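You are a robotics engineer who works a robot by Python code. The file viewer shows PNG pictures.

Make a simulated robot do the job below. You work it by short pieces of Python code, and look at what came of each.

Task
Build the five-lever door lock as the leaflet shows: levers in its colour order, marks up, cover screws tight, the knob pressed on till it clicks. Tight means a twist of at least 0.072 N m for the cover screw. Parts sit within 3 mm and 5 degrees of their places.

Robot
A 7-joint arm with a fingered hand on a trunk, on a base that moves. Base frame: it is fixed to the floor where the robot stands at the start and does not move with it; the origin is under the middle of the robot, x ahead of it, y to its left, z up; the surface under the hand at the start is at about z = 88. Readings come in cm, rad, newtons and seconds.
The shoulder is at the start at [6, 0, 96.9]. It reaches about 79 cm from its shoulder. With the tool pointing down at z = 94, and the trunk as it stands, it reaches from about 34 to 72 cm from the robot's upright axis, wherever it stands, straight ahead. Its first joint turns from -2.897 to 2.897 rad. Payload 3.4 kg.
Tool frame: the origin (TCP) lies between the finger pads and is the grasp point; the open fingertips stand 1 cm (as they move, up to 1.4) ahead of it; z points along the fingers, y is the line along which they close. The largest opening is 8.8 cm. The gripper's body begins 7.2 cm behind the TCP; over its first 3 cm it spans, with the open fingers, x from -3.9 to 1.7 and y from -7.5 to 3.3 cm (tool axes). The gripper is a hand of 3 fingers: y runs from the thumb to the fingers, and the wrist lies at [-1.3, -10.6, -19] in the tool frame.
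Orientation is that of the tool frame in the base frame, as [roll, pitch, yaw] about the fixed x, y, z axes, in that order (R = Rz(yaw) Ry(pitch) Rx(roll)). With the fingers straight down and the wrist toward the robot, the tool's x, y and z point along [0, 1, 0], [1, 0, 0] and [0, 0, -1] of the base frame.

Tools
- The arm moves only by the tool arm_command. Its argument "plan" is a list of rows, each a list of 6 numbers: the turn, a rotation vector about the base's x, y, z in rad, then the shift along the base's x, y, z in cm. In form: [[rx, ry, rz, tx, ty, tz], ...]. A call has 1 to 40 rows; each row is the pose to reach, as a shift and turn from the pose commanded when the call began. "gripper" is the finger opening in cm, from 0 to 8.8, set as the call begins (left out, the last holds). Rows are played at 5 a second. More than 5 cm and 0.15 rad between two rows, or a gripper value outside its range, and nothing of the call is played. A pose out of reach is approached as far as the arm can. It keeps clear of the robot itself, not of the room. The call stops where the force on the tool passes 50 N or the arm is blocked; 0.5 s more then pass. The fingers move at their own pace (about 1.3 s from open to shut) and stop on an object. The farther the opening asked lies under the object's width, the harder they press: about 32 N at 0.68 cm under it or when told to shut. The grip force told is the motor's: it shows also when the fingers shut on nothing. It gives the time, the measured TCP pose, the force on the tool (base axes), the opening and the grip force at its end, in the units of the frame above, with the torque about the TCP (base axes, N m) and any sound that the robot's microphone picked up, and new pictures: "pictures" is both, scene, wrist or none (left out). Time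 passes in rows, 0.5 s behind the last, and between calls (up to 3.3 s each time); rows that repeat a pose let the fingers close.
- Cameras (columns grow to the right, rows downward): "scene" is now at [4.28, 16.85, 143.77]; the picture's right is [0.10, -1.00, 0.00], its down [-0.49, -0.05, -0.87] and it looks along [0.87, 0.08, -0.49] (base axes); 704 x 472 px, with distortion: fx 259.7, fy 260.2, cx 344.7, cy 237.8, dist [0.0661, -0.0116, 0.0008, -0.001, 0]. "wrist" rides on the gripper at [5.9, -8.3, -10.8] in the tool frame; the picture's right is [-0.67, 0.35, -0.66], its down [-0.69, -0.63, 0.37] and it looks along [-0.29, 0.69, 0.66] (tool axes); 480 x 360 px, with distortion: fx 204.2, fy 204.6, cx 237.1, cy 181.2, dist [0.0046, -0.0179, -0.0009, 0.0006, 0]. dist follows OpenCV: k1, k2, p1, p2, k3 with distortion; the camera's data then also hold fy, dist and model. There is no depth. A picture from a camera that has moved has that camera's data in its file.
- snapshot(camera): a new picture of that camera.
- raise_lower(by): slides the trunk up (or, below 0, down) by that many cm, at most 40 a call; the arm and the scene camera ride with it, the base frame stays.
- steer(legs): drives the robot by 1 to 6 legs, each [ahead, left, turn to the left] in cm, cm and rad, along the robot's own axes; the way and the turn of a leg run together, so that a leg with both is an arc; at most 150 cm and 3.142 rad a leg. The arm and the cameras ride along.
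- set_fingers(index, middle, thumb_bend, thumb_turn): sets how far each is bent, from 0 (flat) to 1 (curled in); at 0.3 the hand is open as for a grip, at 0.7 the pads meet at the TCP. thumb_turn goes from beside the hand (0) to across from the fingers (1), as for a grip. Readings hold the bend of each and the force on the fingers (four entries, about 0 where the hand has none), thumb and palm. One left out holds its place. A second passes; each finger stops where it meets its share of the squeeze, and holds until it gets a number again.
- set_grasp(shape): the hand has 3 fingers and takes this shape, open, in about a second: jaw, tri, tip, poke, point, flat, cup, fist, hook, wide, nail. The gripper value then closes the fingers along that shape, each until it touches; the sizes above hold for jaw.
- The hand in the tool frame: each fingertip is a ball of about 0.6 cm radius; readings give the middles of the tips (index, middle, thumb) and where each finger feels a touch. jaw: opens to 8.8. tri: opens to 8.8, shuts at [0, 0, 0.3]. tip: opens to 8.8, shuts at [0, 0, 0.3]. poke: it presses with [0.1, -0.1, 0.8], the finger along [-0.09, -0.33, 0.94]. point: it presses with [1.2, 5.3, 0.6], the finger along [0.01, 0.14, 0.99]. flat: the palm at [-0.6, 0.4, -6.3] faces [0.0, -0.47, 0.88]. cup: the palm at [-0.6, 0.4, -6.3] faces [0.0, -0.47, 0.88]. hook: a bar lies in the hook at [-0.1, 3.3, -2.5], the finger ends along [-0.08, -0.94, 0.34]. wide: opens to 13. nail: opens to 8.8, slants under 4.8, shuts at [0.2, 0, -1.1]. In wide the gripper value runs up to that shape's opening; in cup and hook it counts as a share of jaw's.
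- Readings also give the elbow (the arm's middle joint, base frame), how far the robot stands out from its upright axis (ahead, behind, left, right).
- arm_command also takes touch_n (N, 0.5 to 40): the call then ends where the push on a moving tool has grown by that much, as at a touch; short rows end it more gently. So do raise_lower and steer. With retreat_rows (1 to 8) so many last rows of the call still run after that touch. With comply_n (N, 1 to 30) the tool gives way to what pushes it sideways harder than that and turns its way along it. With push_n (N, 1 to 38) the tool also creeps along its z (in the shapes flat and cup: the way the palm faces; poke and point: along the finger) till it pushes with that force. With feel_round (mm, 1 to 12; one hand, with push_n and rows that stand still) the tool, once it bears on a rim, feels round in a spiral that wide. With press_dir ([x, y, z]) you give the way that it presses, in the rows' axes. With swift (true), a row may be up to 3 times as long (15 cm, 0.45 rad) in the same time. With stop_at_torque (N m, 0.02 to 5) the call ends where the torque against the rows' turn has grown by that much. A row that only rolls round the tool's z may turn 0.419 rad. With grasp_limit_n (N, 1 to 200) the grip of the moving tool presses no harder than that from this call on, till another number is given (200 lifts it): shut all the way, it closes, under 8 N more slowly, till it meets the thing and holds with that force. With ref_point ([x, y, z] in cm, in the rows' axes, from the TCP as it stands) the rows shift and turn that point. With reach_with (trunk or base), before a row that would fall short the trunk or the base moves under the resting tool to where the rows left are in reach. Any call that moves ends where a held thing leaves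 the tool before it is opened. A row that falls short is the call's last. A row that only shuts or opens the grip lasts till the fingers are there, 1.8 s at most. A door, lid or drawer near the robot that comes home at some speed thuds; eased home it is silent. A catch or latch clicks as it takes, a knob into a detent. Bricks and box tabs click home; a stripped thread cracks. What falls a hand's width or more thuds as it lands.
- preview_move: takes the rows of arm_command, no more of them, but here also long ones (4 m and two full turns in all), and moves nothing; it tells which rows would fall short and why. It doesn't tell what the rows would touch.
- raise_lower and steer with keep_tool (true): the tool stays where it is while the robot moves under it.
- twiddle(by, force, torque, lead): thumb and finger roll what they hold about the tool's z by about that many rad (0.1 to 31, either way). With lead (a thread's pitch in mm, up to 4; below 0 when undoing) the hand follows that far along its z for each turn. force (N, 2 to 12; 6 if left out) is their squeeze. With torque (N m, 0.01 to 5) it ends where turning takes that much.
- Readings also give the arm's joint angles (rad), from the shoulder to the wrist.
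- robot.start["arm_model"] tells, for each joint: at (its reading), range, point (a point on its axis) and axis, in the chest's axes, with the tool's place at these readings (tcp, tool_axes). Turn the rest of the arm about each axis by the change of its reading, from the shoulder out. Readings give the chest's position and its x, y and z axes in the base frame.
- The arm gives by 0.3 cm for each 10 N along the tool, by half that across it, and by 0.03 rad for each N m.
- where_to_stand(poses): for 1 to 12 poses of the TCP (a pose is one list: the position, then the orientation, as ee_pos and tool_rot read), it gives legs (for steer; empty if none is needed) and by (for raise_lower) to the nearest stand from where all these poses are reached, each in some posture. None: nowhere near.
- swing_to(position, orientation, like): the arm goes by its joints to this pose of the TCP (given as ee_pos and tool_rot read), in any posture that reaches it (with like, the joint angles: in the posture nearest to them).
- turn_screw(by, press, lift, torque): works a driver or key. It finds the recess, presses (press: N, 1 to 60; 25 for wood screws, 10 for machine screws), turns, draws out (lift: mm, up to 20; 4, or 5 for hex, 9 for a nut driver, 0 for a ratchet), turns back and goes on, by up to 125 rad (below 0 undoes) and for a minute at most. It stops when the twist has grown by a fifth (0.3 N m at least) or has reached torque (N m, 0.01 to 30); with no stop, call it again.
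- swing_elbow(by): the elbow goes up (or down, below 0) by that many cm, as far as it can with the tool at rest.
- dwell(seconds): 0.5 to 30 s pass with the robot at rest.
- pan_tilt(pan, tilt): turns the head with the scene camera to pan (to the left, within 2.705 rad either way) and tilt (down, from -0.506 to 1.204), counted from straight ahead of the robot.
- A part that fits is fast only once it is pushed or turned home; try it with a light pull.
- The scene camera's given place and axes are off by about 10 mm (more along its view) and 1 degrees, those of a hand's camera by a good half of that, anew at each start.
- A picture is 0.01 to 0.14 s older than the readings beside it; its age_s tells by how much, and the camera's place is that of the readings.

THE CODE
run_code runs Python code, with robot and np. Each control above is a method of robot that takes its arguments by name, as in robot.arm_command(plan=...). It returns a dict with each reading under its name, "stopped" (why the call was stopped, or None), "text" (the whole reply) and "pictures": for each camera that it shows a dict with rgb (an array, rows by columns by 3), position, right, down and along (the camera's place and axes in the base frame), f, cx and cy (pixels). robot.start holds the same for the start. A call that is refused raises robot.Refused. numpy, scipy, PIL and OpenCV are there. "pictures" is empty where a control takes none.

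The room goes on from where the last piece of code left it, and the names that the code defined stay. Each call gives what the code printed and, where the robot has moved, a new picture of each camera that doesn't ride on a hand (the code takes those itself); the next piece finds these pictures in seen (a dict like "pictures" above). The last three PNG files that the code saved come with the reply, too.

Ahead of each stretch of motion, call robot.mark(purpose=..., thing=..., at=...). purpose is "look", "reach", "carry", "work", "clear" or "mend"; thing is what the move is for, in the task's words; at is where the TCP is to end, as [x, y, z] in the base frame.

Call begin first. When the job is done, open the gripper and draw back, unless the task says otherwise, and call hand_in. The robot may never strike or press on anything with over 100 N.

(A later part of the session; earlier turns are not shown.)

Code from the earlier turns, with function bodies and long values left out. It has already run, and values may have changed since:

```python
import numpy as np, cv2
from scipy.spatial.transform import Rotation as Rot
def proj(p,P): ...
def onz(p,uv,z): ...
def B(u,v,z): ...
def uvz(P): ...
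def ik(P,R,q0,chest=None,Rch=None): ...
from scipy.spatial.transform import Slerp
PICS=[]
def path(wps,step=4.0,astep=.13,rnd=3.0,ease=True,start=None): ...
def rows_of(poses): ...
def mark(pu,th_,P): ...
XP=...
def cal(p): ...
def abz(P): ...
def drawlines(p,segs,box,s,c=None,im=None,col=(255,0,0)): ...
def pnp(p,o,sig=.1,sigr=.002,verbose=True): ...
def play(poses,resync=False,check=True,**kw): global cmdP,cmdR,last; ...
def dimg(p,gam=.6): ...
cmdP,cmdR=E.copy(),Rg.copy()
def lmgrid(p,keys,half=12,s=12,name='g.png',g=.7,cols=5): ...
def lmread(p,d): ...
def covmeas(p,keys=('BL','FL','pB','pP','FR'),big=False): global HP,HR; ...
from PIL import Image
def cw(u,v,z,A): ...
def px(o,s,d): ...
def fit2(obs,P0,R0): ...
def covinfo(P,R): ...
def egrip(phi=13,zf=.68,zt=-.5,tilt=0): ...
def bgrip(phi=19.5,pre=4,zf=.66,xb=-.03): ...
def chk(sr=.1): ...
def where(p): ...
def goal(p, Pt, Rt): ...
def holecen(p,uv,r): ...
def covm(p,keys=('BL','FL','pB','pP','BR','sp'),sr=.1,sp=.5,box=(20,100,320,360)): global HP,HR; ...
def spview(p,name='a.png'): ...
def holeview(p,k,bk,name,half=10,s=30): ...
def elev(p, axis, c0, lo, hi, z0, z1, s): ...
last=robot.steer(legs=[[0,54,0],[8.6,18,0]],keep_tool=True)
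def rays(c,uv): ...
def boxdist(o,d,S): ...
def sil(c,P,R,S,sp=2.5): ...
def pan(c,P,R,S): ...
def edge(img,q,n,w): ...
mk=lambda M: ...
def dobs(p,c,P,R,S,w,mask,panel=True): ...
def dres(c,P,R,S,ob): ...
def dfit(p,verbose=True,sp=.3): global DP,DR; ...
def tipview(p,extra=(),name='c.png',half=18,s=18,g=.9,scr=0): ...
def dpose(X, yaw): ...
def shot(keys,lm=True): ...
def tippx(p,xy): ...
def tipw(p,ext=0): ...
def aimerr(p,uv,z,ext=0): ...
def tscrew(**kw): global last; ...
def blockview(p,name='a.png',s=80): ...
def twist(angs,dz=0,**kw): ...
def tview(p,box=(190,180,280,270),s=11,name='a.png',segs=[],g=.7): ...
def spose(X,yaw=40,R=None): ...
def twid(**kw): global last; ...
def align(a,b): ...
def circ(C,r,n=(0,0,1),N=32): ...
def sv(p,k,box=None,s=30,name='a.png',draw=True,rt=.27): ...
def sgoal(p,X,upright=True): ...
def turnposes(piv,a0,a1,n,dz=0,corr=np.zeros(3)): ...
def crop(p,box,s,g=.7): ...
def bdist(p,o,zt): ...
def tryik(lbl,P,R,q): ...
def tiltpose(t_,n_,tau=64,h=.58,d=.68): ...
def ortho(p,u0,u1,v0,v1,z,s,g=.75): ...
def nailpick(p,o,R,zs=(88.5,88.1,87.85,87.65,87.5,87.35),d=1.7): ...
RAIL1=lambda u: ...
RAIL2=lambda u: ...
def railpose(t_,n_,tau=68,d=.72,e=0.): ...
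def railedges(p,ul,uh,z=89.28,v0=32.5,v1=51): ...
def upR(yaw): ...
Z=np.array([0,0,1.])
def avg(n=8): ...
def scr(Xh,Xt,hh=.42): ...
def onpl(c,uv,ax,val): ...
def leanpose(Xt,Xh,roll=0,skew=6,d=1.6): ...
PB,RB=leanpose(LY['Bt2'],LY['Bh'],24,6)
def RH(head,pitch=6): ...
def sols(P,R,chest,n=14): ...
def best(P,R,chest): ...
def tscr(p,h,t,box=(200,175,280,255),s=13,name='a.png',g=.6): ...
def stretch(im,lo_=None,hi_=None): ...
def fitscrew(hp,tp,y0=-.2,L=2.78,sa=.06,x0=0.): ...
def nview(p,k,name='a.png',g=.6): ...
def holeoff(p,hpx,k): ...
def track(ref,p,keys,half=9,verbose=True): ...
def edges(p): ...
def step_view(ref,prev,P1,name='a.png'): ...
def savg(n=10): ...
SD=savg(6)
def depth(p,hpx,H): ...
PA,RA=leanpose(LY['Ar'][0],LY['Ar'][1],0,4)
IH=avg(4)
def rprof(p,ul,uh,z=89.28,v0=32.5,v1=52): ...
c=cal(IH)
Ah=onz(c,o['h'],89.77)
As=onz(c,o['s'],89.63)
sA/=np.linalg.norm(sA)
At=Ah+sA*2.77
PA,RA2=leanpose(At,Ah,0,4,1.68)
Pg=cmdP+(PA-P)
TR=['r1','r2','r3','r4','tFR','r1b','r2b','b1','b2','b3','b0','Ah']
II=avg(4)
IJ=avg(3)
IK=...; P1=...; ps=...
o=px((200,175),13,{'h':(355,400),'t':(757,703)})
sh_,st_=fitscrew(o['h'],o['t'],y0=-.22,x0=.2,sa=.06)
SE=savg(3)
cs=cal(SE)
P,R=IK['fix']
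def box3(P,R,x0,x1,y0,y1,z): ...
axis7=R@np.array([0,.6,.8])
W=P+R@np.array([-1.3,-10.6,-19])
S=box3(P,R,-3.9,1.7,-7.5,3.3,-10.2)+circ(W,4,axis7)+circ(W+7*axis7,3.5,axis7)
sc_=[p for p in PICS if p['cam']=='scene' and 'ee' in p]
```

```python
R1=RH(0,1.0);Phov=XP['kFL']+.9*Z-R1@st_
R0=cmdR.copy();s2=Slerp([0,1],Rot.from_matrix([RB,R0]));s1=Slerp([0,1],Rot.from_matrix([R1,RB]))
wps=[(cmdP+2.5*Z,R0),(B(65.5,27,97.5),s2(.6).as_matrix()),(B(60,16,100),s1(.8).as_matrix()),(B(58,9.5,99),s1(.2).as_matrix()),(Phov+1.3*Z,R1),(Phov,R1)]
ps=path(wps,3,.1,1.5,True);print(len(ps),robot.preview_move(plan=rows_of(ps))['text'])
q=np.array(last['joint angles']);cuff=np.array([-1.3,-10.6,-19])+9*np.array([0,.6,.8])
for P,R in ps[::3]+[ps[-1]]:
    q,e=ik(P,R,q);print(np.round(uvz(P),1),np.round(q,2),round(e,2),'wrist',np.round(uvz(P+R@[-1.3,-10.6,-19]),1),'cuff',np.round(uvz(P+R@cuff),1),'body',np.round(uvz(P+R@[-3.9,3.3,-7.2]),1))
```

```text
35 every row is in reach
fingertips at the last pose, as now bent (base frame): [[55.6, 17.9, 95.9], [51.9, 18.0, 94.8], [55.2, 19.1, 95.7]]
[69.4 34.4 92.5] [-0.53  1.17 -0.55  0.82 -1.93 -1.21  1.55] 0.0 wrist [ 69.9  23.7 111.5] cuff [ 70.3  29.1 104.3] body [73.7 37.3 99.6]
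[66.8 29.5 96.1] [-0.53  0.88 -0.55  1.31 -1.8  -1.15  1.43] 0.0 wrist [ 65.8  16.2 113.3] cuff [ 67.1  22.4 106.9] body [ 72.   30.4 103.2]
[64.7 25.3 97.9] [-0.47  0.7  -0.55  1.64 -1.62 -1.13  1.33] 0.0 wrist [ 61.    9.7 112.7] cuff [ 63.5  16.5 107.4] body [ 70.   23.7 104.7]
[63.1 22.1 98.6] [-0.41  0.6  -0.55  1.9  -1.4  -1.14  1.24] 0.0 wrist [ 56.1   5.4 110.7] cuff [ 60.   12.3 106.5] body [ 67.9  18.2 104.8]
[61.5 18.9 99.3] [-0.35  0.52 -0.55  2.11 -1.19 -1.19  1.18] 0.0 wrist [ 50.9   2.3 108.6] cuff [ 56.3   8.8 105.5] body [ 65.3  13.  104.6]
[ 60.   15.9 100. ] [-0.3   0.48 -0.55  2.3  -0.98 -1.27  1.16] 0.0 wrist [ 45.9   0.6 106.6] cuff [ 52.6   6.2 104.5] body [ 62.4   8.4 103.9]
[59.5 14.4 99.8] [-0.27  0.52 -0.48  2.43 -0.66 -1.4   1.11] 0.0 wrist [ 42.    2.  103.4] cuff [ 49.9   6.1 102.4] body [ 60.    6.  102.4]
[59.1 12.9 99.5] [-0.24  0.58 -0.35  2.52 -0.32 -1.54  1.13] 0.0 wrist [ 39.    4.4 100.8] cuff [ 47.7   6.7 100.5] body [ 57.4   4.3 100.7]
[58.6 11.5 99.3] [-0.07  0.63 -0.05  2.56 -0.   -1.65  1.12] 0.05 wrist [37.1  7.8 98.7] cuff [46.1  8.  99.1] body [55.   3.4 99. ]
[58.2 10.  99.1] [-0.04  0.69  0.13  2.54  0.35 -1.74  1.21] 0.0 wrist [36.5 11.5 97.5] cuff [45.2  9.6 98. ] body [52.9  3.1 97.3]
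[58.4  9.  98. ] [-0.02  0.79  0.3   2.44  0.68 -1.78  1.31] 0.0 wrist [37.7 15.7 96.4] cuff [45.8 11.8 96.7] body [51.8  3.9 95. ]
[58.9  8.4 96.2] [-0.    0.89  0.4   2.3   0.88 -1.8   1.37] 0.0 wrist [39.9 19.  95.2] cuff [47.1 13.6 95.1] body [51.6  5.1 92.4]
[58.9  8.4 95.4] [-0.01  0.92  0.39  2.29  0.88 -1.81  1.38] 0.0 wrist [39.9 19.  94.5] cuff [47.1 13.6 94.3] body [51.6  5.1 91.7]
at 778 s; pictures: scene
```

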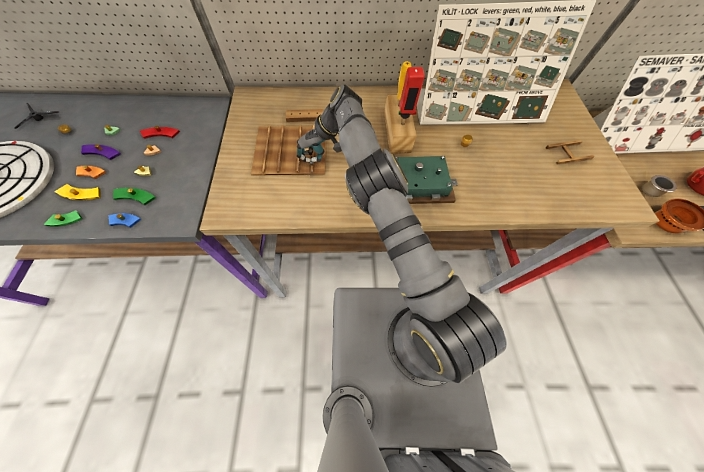

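```python
wps=[(cmdP+2.5*Z,R0),(B(66,27,97.5),s2(.6).as_matrix()),(B(62.5,16,100),s1(.8).as_matrix()),(B(60.3,10,99.3),s1(.2).as_matrix()),(Phov+1.3*Z,R1),(Phov,R1)]
ps=path(wps,3,.1,1.5,True)
mark('carry','cover screw',Phov)
play(ps)
IL=avg(8);IL['fix']=(IL['ee'],IL['R'])
tscr(IL,sh_,st_,box=(205,180,280,250),s=15)
Image.fromarray(IL['rgb']).resize((1200,900),Image.BICUBIC).save('b.png')
lmgrid(IL,['kFL','kpB','post','kbt','pinP','cBL','c1a','c1b','stFLt','stFRt'],half=16,s=8,cols=5)
print(IL['tips'],last['joint angles'])
```

```text
t 785.6 uvz [58.896  8.299 95.57 ] rot [ 68.6 -68.5 -69.7] F [0.4 0.7 0.1] M [ 0.   -0.05 -0.02] w 0.0 g 4.7 ff [3.1, 0.1, 0.0, 0.1, 2.9, 0.0]
   > touch: [[0.14, -0.01, -0.54], -, [0.15, -0.27, -0.69]]
   ee-cmd [ 0.02  -0.086  0.135]
[[ 0.41  0.23 -1.11]
 [-0.9  -0.33 -4.75]
 [ 0.25 -0.82 -1.2 ]] [-0.15, 0.871, 0.265, 2.292, 0.955, -1.723, 1.447]
at 786 s; pictures: scene, a.png, b.png, g.png
```

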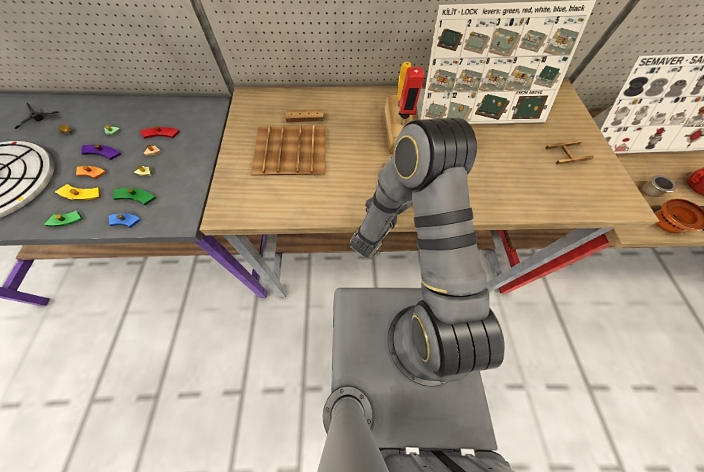

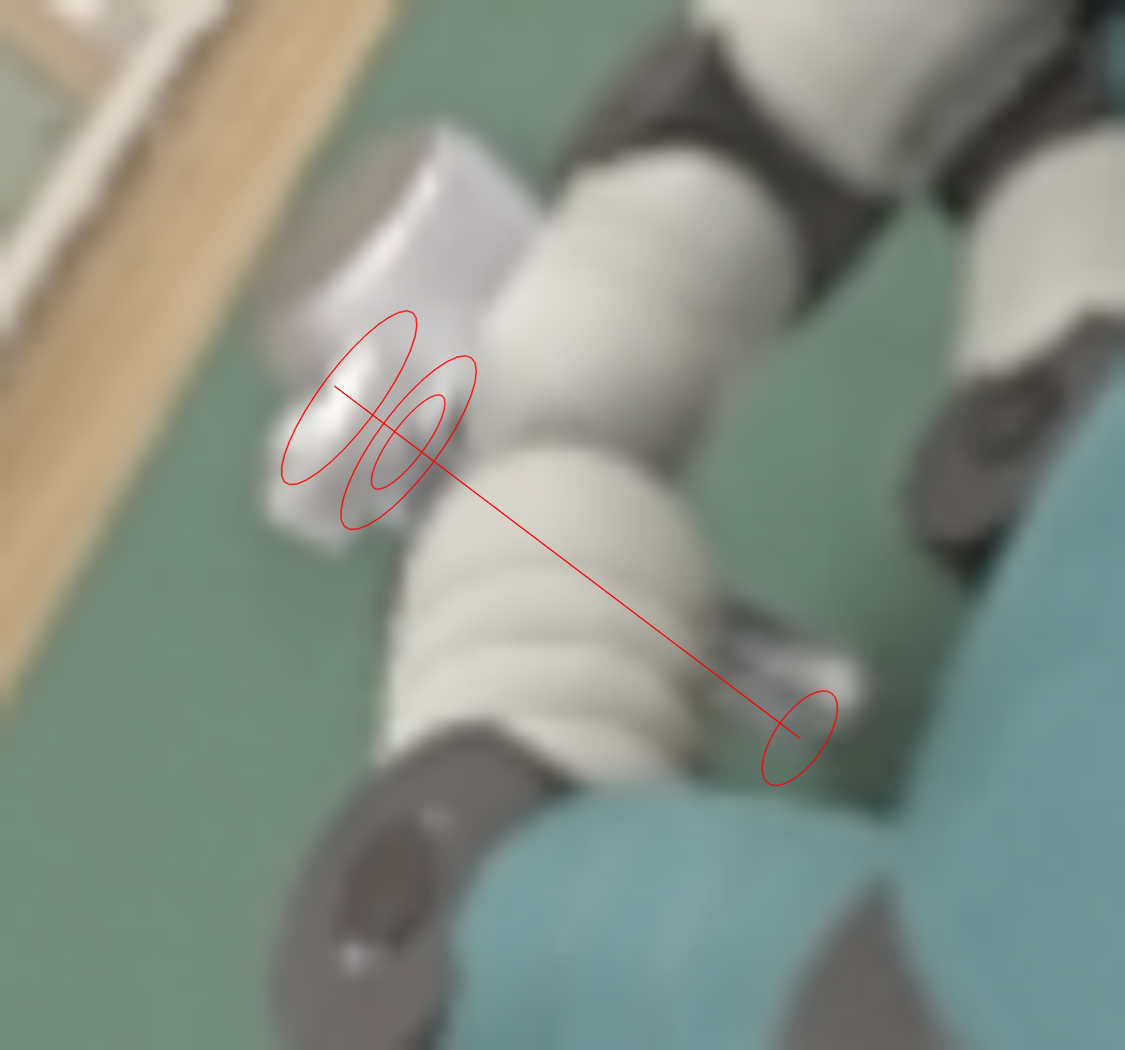

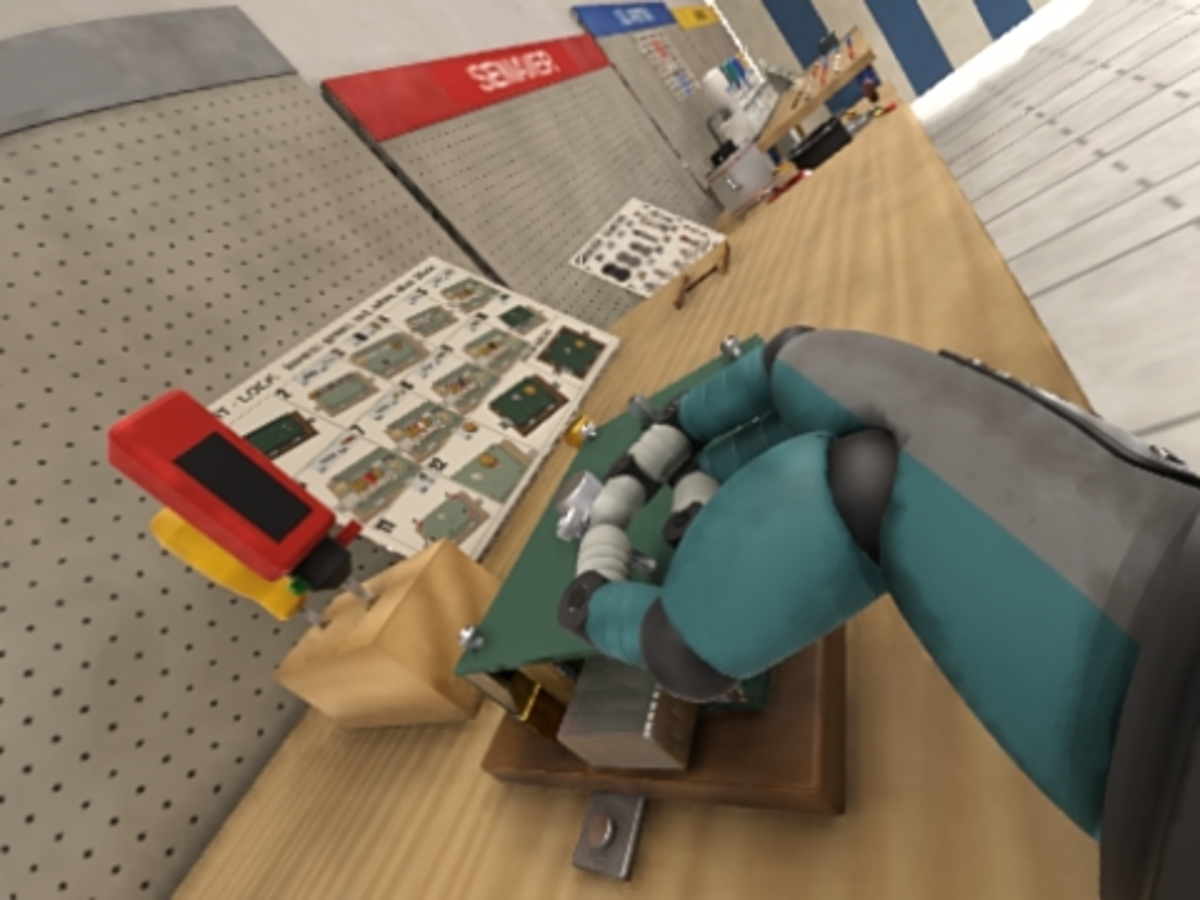

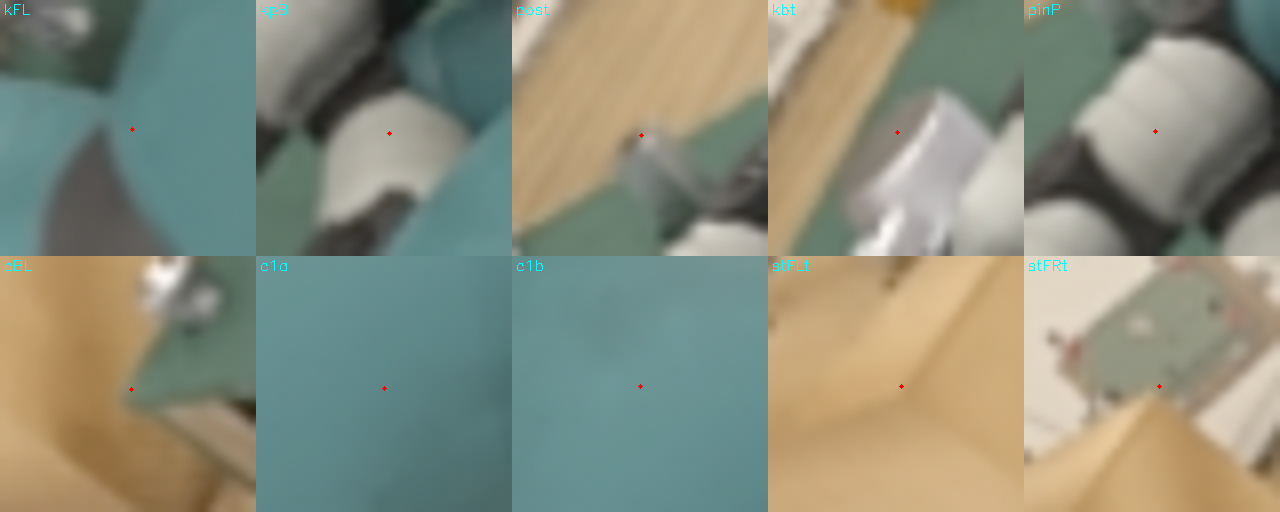

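```python
o=px((205,180),15,{'h':(312,412),'t':(826,702)})
sh_,st_=fitscrew(o['h'],o['t'],y0=-.24,x0=.2,sa=.05)
ob=lmread(IL,{'post':(633,143),'kbt':(888,145),'cBL':(126,401),'stFLt':(900,399),'stFRt':(1154,394)})
lmgrid(IL,['tabL','bdFL','bdBL','kBL','kFR'],half=16,s=8,cols=5,name='g.png')
pnp(IL,ob,sigr=.003)
P,R=IL['fix'];print('tip',abz(P+R@st_),'hole',abz(XP['kFL']),'axis',uvz(R@(sh_-st_))/2.78)
dd=R[:,2].copy();dd[2]=0;dd/=np.linalg.norm(dd);ll=np.cross(Z,dd)
D=Rot.from_rotvec(-ll*np.radians(1.0)).as_matrix()
Xg=XP['kFL']+.28*Z
Pn=Xg-D@R@st_;Pc=cmdP+(Pn-P);Rc_=D@cmdR
P0,R0=cmdP.copy(),cmdR.copy();sl=Slerp([0,1],Rot.from_matrix([R0,Rc_]))
ps=[(P0+(Pc-P0)*f,sl(g).as_matrix()) for f,g in [(.3,.5),(.65,1),(.9,1),(1,1)]]
print(uvz(Pc-P0));mark('carry','cover screw',Pc)
play(ps,touch_n=2.5)
IM=avg(8);IM['fix']=(Pn,D@R)
TK=['post','kbt','cBL','kBL','kFR','kBR','tabL','bdFL','bdBL','stH','stFRt','dtop','pTL','pBL']+[k for k in XP if k.startswith('lf')][::4]
track(IL,IM,TK,half=7)
def nview2(ps_,H,bx=(244,210,274,240),name='a.png'):
    rows=[]
    for q in ps_:
        Pq,Rq=q['fix'];S=scr(Pq+Rq@sh_,Pq+Rq@st_)
        a=drawlines(dimg(q,.8),S,(212,192,242,222),17);b=drawlines(dimg(q,.6),S[64:96],bx,17);b=drawlines(dimg(q,.6),circ(H,.28),bx,17,im=b,col=(0,80,255))
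        rows.append(np.hstack([a,b,stretch(crop(q,bx,17,1),0,130)]))
    Image.fromarray(np.vstack(rows)).save(name)
nview2([IL,IM],XP['kFL']);print(proj(cal(IM),XP['kFL']),proj(cal(IM),IM['fix'][0]+IM['fix'][1]@st_),IM['tips'][[0,2]])
print(list(range(252,268)));print(IM['rgb'][221:237,252:268,1])
```

```text
h [ 1.24 -0.31 -0.35] t [-1.4  -0.1  -1.07] L 2.74 tilt z 15.1 y -4.5 [-0.5 -0.4  0.4  0.6 -0.9  0.3 -1.6]
pnp [-0.121 -0.109  0.033] [ 0.094 -0.106 -0.061] {'post': [0.2, 0.2], 'kbt': [0.3, -0.3], 'cBL': [0.0, -0.0], 'stFLt': [-0.4, -0.3], 'stFRt': [0.0, 0.2]}
tip [-5.237  6.651 94.215] hole [-4.894  6.89  93.06 ] axis [0.271 0.077 0.946]
[ 0.315  0.244 -0.857]
t 786.7 uvz [59.236  8.615 94.75 ] rot [ 69.2 -69.1 -69.1] F [-0.4  0.6 -0.8] M [0.01 0.04 0.  ] w 0.0 g 3.9 ff [3.1, 0.0, 0.1, 0.0, 2.8, 0.1]
   > touch: [[0.14, -0.03, -0.6], -, [0.11, -0.29, -0.75]]
   ee-cmd [ 0.046 -0.014  0.172]
track n 21 rms 0.81 moved from ref [ 0.313  0.404 -0.9  ] rot [-0.1  -1.   -0.07]
[262.596 226.865] [259.763 226.567] [[ 0.41  0.23 -1.11]
 [ 0.25 -0.82 -1.2 ]]
[252, 253, 254, 255, 256, 257, 258, 259, 260, 261, 262, 263, 264, 265, 266, 267]
[[ 58  45  43  45  50  55  48  36  28  24  22  23  24  26  32  36]
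 [ 62  53  56  57  55  57  59  53  42  28  22  24  25  29  35  39]
 [ 59  53  64  72  74  80  85  83  77  55  30  22  25  31  38  42]
 [ 66  56  56  70  84  89 104 121 127 101  52  21  21  32  43  50]
 [ 63  67  70  67  65  70  93 120 139 120  60  15   9  22  39  58]
 [ 69  77  74  74  65  56  68  93 125 115  58  13   6  24  44  64]
 [ 48  45  54  69  72  64  62  73  85  72  37  10  14  33  53  74]
 [ 43  21  24  48  63  61  61  67  66  44  17  10  25  44  65  87]
 [ 44  20  11  20  35  46  48  47  39  20   9  20  35  50  73  92]
 [ 41  21  12  12  16  21  21  18  13  11  19  33  40  56  80  93]
 [ 39  19  11  10  10  11  10  10  14  24  34  40  43  60  84  94]
 [ 60  42  33  30  28  20  14  12  18  27  35  41  47  67  88  94]
 [ 96  94  87  81  76  61  48  38  32  31  35  40  50  71  91  95]
 [106 105 103 102 101  96  90  86  79  74  64  56  65  83  94  96]
 [111 109 106 105 104 101  98  99  97  96  91  85  87  92  97  98]
 [113 111 106 105 106 104 101 100  99  98  94  92  94  97  98 100]]
at 787 s; pictures: scene, g.png, a.png
```

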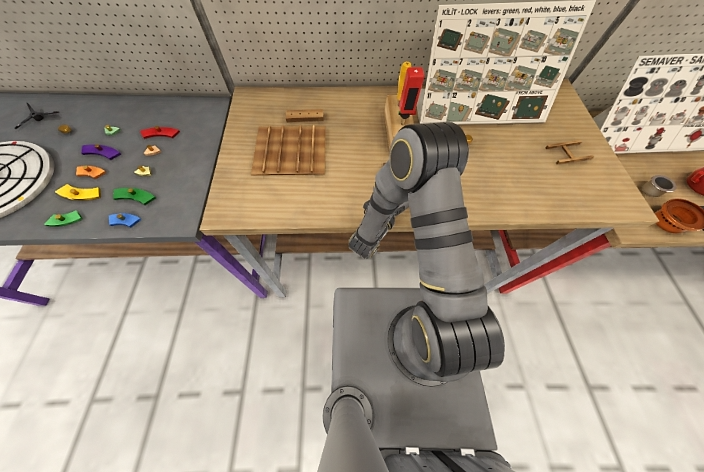

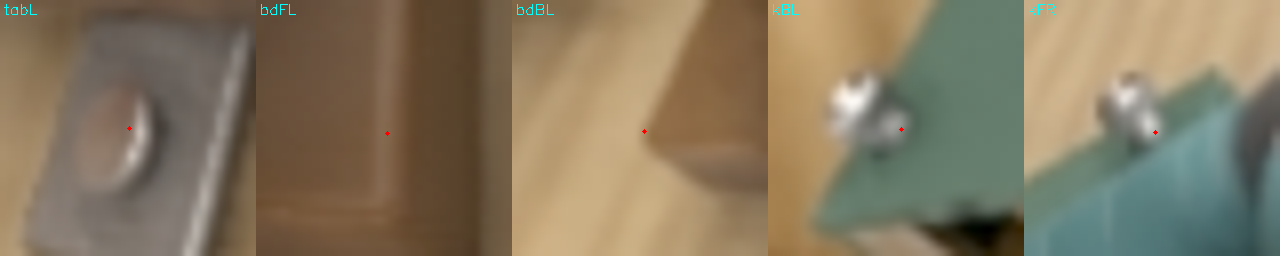

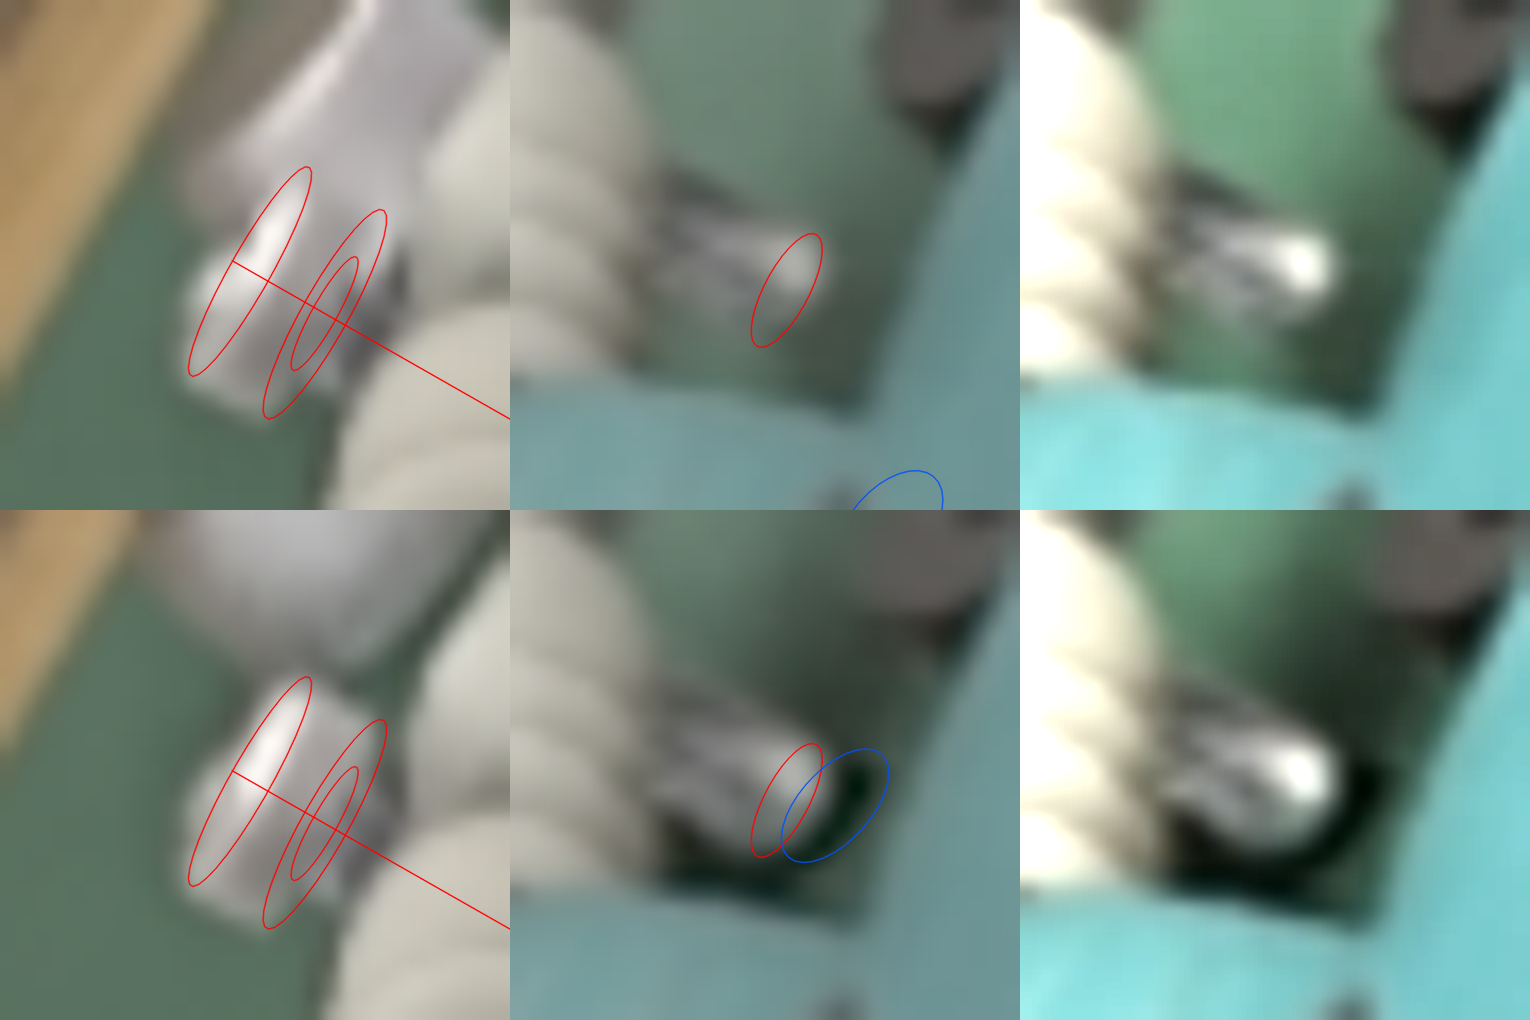

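```python
sh_,st_=fitscrew(o['h'],np.array([260.1,226.8]),y0=-.25,x0=.2,sa=.05)
d,vf,vl=holeoff(IM,(262.2,227.1),'kFL')
P,R=IM['fix'];Hh=P+R@st_+d;print(abz(Hh),'along dd %.2f left %.2f'%(d@dd,d@ll))
dh=d.copy();dh[2]=0
P1=cmdP.copy();dz=-d[2]+.05
ps=[(P1+dh*f-dz*g*Z,cmdR) for f,g in [(.6,.15),(1,.4),(1,.7),(1,1)]]
play(ps,touch_n=1.5)
def step2(ref,prev,P1):
    p=avg(8);p['fix']=(prev['fix'][0]+cmdP-P1,prev['fix'][1]);track(ref,p,TK,half=7)
    P,R=p['fix'];d=Hh-(P+R@st_);print('hole-tip dd %.2f left %.2f up %.2f'%(d@dd,d@ll,d[2]),'hole px',proj(cal(p),Hh),p['tips'][[0,2]].tolist())
    nview2([prev,p],Hh,bx=(240,210,270,240));return p
IN=step2(IM,IM,P1)
```

```text
h [ 1.22 -0.3  -0.33] t [-1.4  -0.15 -1.13] L 2.75 tilt z 16.8 y -3.1 [-0.4 -0.3  0.3  0.4 -0.7  0.3 -1.1]
hole-tip: fwd 0.19 left -0.09 up -0.23 ; elev 30
[-4.87   6.91  93.068] along dd 0.09 left -0.19
t 788.4 uvz [59.155  8.446 94.48 ] rot [ 69.2 -69.1 -69.1] F [-1.  -0.4  0. ] M [-0.02  0.05 -0.01] w 0.0 g 4.7 ff [3.4, 1.1, 0.0, 0.0, 3.5, 0.0]
   > touch: [[0.24, -0.02, -0.52], [-1.29, 2.27, -2.11], [0.09, -0.35, -0.6]]
   > stopped in row 4: the force on the tool changed by as much as was asked
   ee-cmd [-0.106 -0.029 -0.022]
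track n 21 rms 0.39 moved from ref [ 0.063 -0.195 -0.254] rot [-0.09  0.12 -0.04]
hole-tip dd 0.03 left 0.00 up 0.02 hole px [259.677 226.912] [[0.27, 0.3, -1.0], [0.25, -0.82, -1.2]]
at 788 s; pictures: scene, a.png
```

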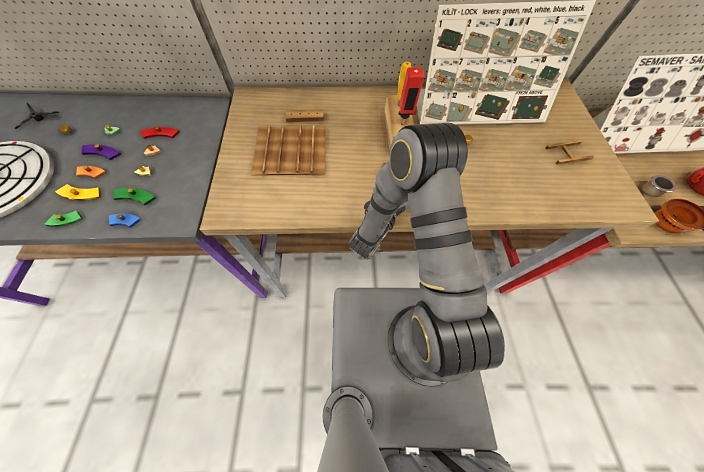

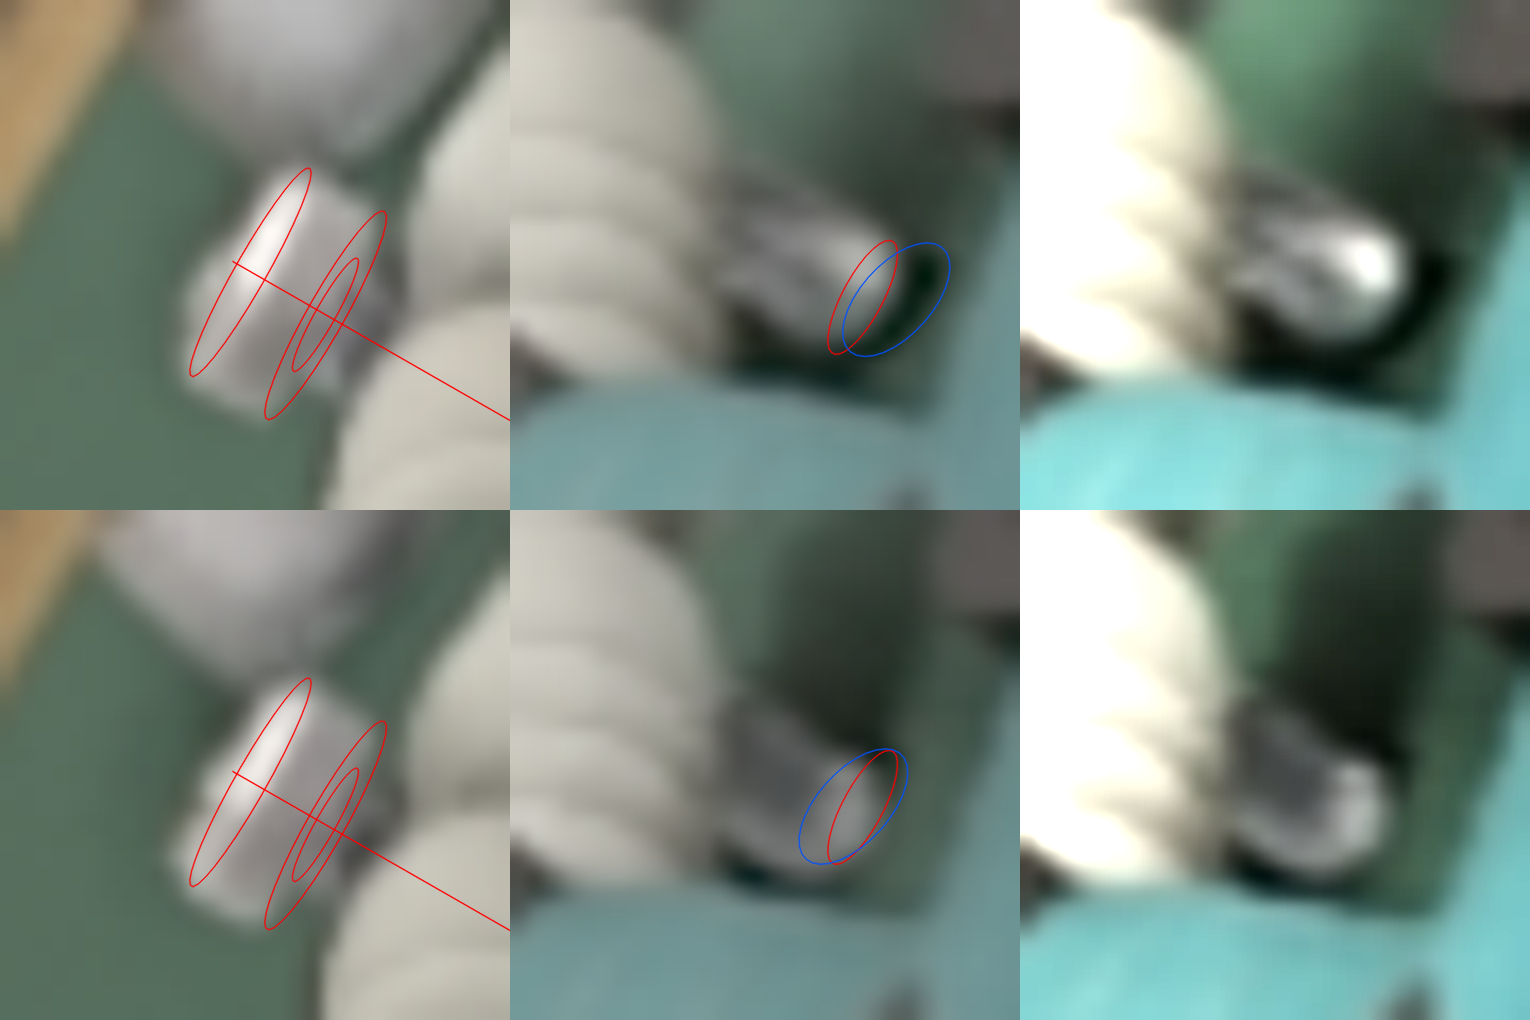

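```python
P1,R1_=cmdP.copy(),cmdR.copy();piv=np.array([0,-.2,-.75])
def about(P,R,yaw,d):
    D=Rot.from_rotvec(Z*np.radians(yaw)).as_matrix();return P+R@piv-D@R@piv+d,D@R
ps=[about(P1,R1_,y,-l*ll-z*Z) for y,l,z in [(-1.3,.04,.01),(-2.6,.08,.03),(-3.9,.1,.07),(-5,.1,.11)]]
mark('work','cover screw',ps[-1][0])
play(ps,touch_n=2.0)
def step3(ref,prev):
    p=avg(8);D=p['cmd'][1]@prev['cmd'][1].T;p['fix']=(prev['fix'][0]+p['cmd'][0]-prev['cmd'][0],D@prev['fix'][1]);track(ref,p,TK,half=7)
    P,R=p['fix'];print('hole in tool',R.T@(Hh-P),'hole px',proj(cal(p),Hh),p['tips'][[0,2]].tolist())
    nview2([prev,p],Hh,bx=(240,210,270,240));return p
IO=step3(IM,IN)
```

```text
t 789.5 uvz [59.151  8.305 94.34 ] rot [ 67.  -72.8 -72.8] F [-0.1  0.6  0.2] M [ 0.05  0.02 -0.03] w 0.0 g 4.9 ff [3.7, 0.1, 0.1, 0.1, 3.3, 0.0]
   > touch: [[0.23, 0.01, -0.6], -, [0.12, -0.29, -0.57]]
   ee-cmd [-0.09  -0.006 -0.052]
track n 22 rms 0.82 moved from ref [-0.023 -0.377 -0.322] rot [ 0.09 -0.04 -4.82]
hole in tool [-1.311 -0.244 -1.045] hole px [258.02  227.536] [[0.27, 0.3, -1.0], [0.25, -0.82, -1.2]]
at 790 s; pictures: scene, a.png
```

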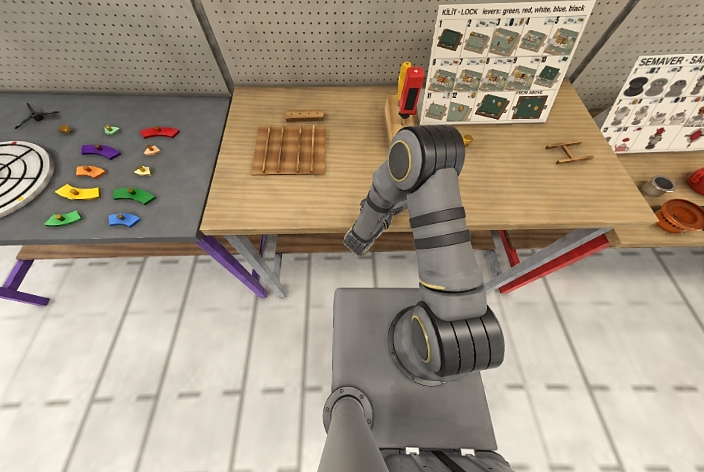

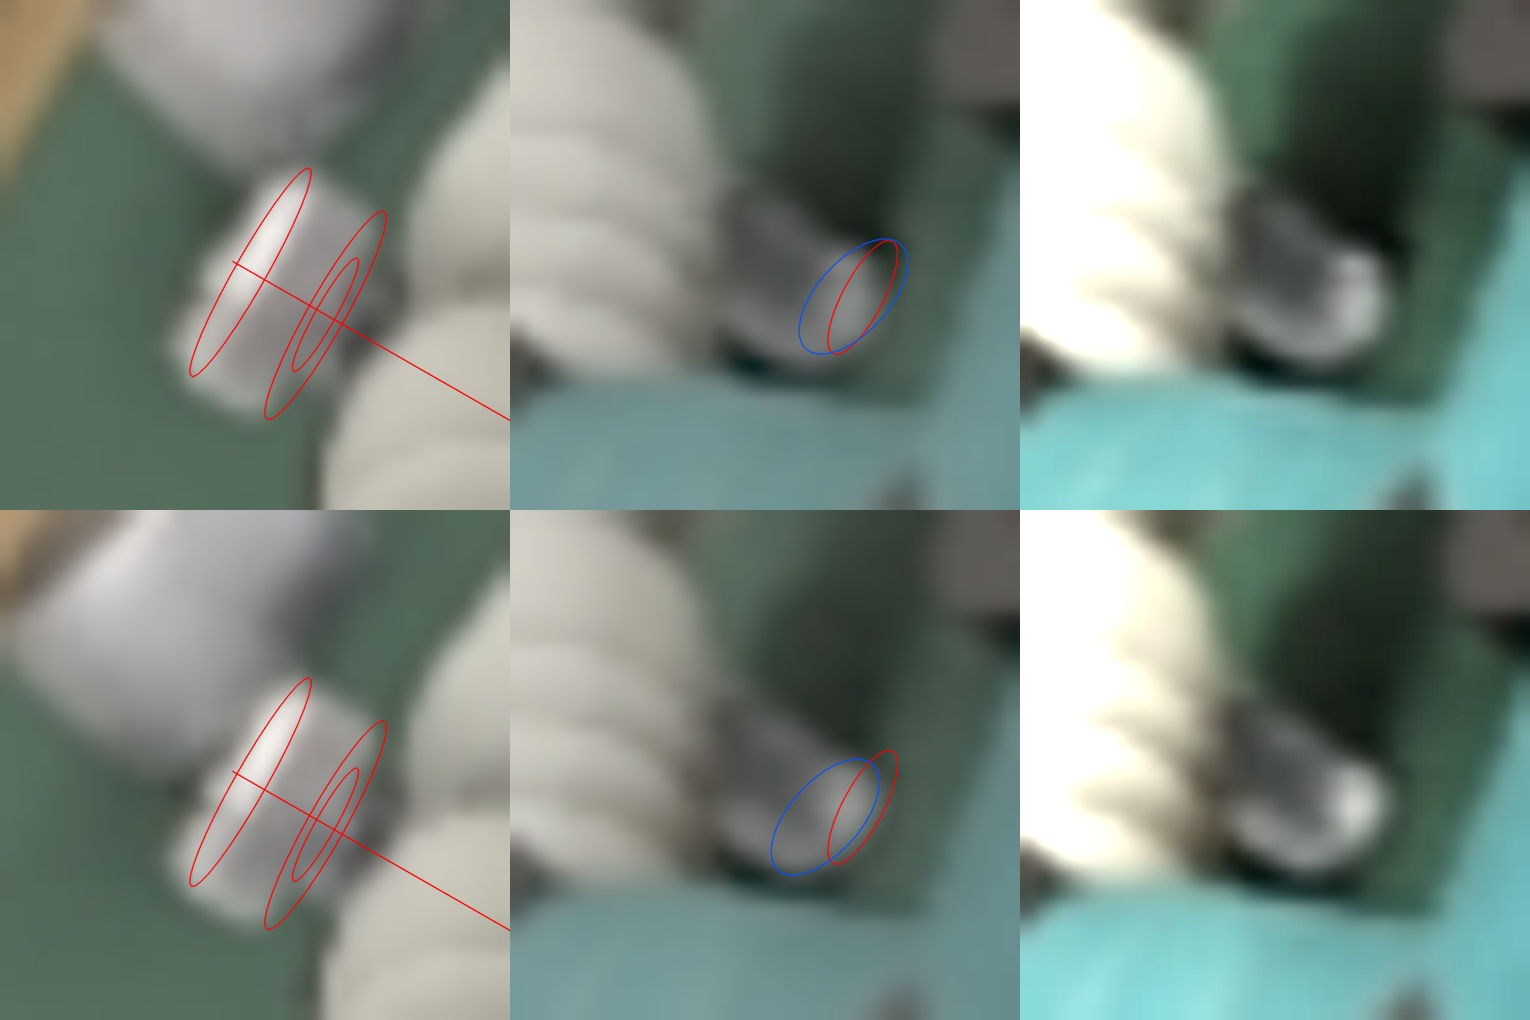

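```python
dd=cmdR[:,2].copy();dd[2]=0;dd/=np.linalg.norm(dd);ll=np.cross(Z,dd)
P1=cmdP.copy()
ps=[(P1-b*dd-z*Z,cmdR) for b,z in [(0,.05),(.01,.1),(.03,.15),(.05,.19)]]
play(ps,touch_n=2.0)
IP=step3(IO,IO)
```

```text
t 790.6 uvz [59.251  8.297 94.27 ] rot [ 66.9 -72.8 -73. ] F [-0.1 -0.1  0.4] M [-0.01  0.04  0.03] w 0.0 g 4.4 ff [3.8, 0.1, 0.0, 0.0, 3.5, 0.1]
   > touch: [[0.19, 0.02, -0.57], -, [0.07, -0.3, -0.62]]
   ee-cmd [ 0.06  -0.018  0.068]
track n 22 rms 0.20 moved from ref [ 0.019  0.012 -0.15 ] rot [ 0.03  0.   -0.11]
hole in tool [-1.161 -0.228 -1.062] hole px [256.825 225.912] [[0.27, 0.3, -1.0], [0.25, -0.82, -1.2]]
at 791 s; pictures: scene, a.png
```

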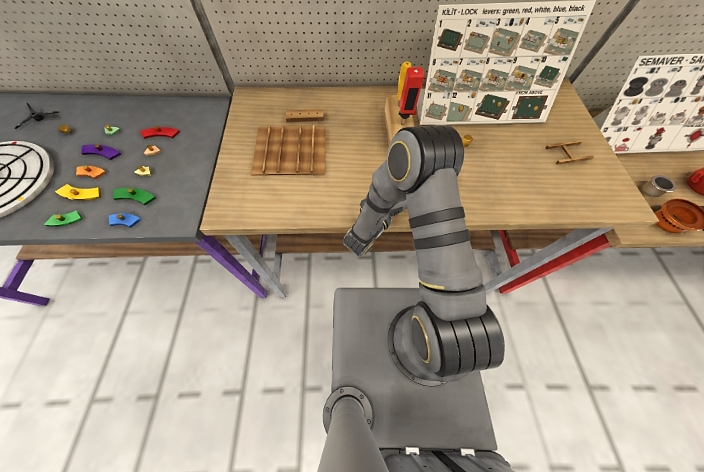

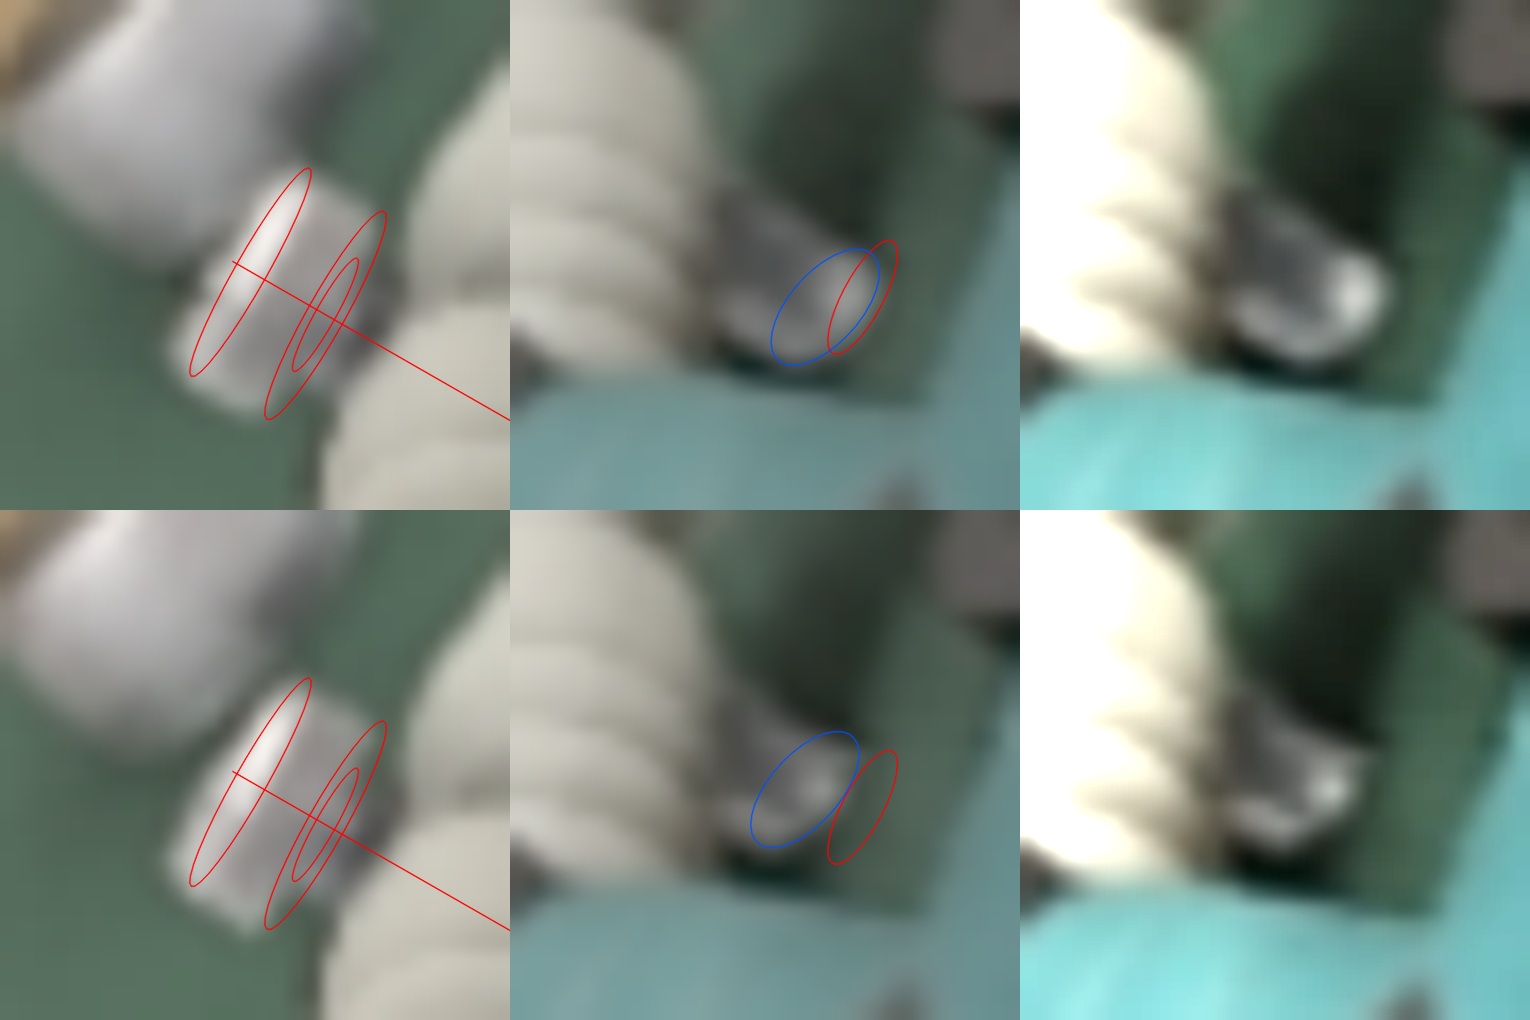

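```python
P1=cmdP.copy()
ps=[(P1-b*dd-z*Z,cmdR) for b,z in [(.09,.01),(.18,.03),(.27,.06),(.35,.11),(.41,.18),(.43,.26)]]
play(ps,touch_n=2.5)
IQ=step3(IO,IP)
Image.fromarray(np.hstack([crop(p,(205,185,275,245),11,.6) for p in (IP,IQ)])).save('c.png')
```

```text
t 792.0 uvz [58.615  8.206 93.89 ] rot [ 66.9 -72.8 -73. ] F [ 0.2  0.1 -0.1] M [-0.01  0.02  0.  ] w 0.0 g 4.4 ff [4.2, 0.1, 0.0, 0.0, 3.5, 0.0]
   > touch: [[0.1, 0.01, -0.66], -, [-0.01, -0.23, -0.57]]
   ee-cmd [-0.147 -0.146 -0.052]
track n 21 rms 1.11 moved from ref [-0.406  0.047 -0.497] rot [-0.05  0.03 -0.17]
hole in tool [-0.816 -0.231 -0.635] hole px [249.045 224.207] [[0.27, 0.3, -1.0], [0.14, -0.79, -1.16]]
at 792 s; pictures: scene, a.png, c.png
```

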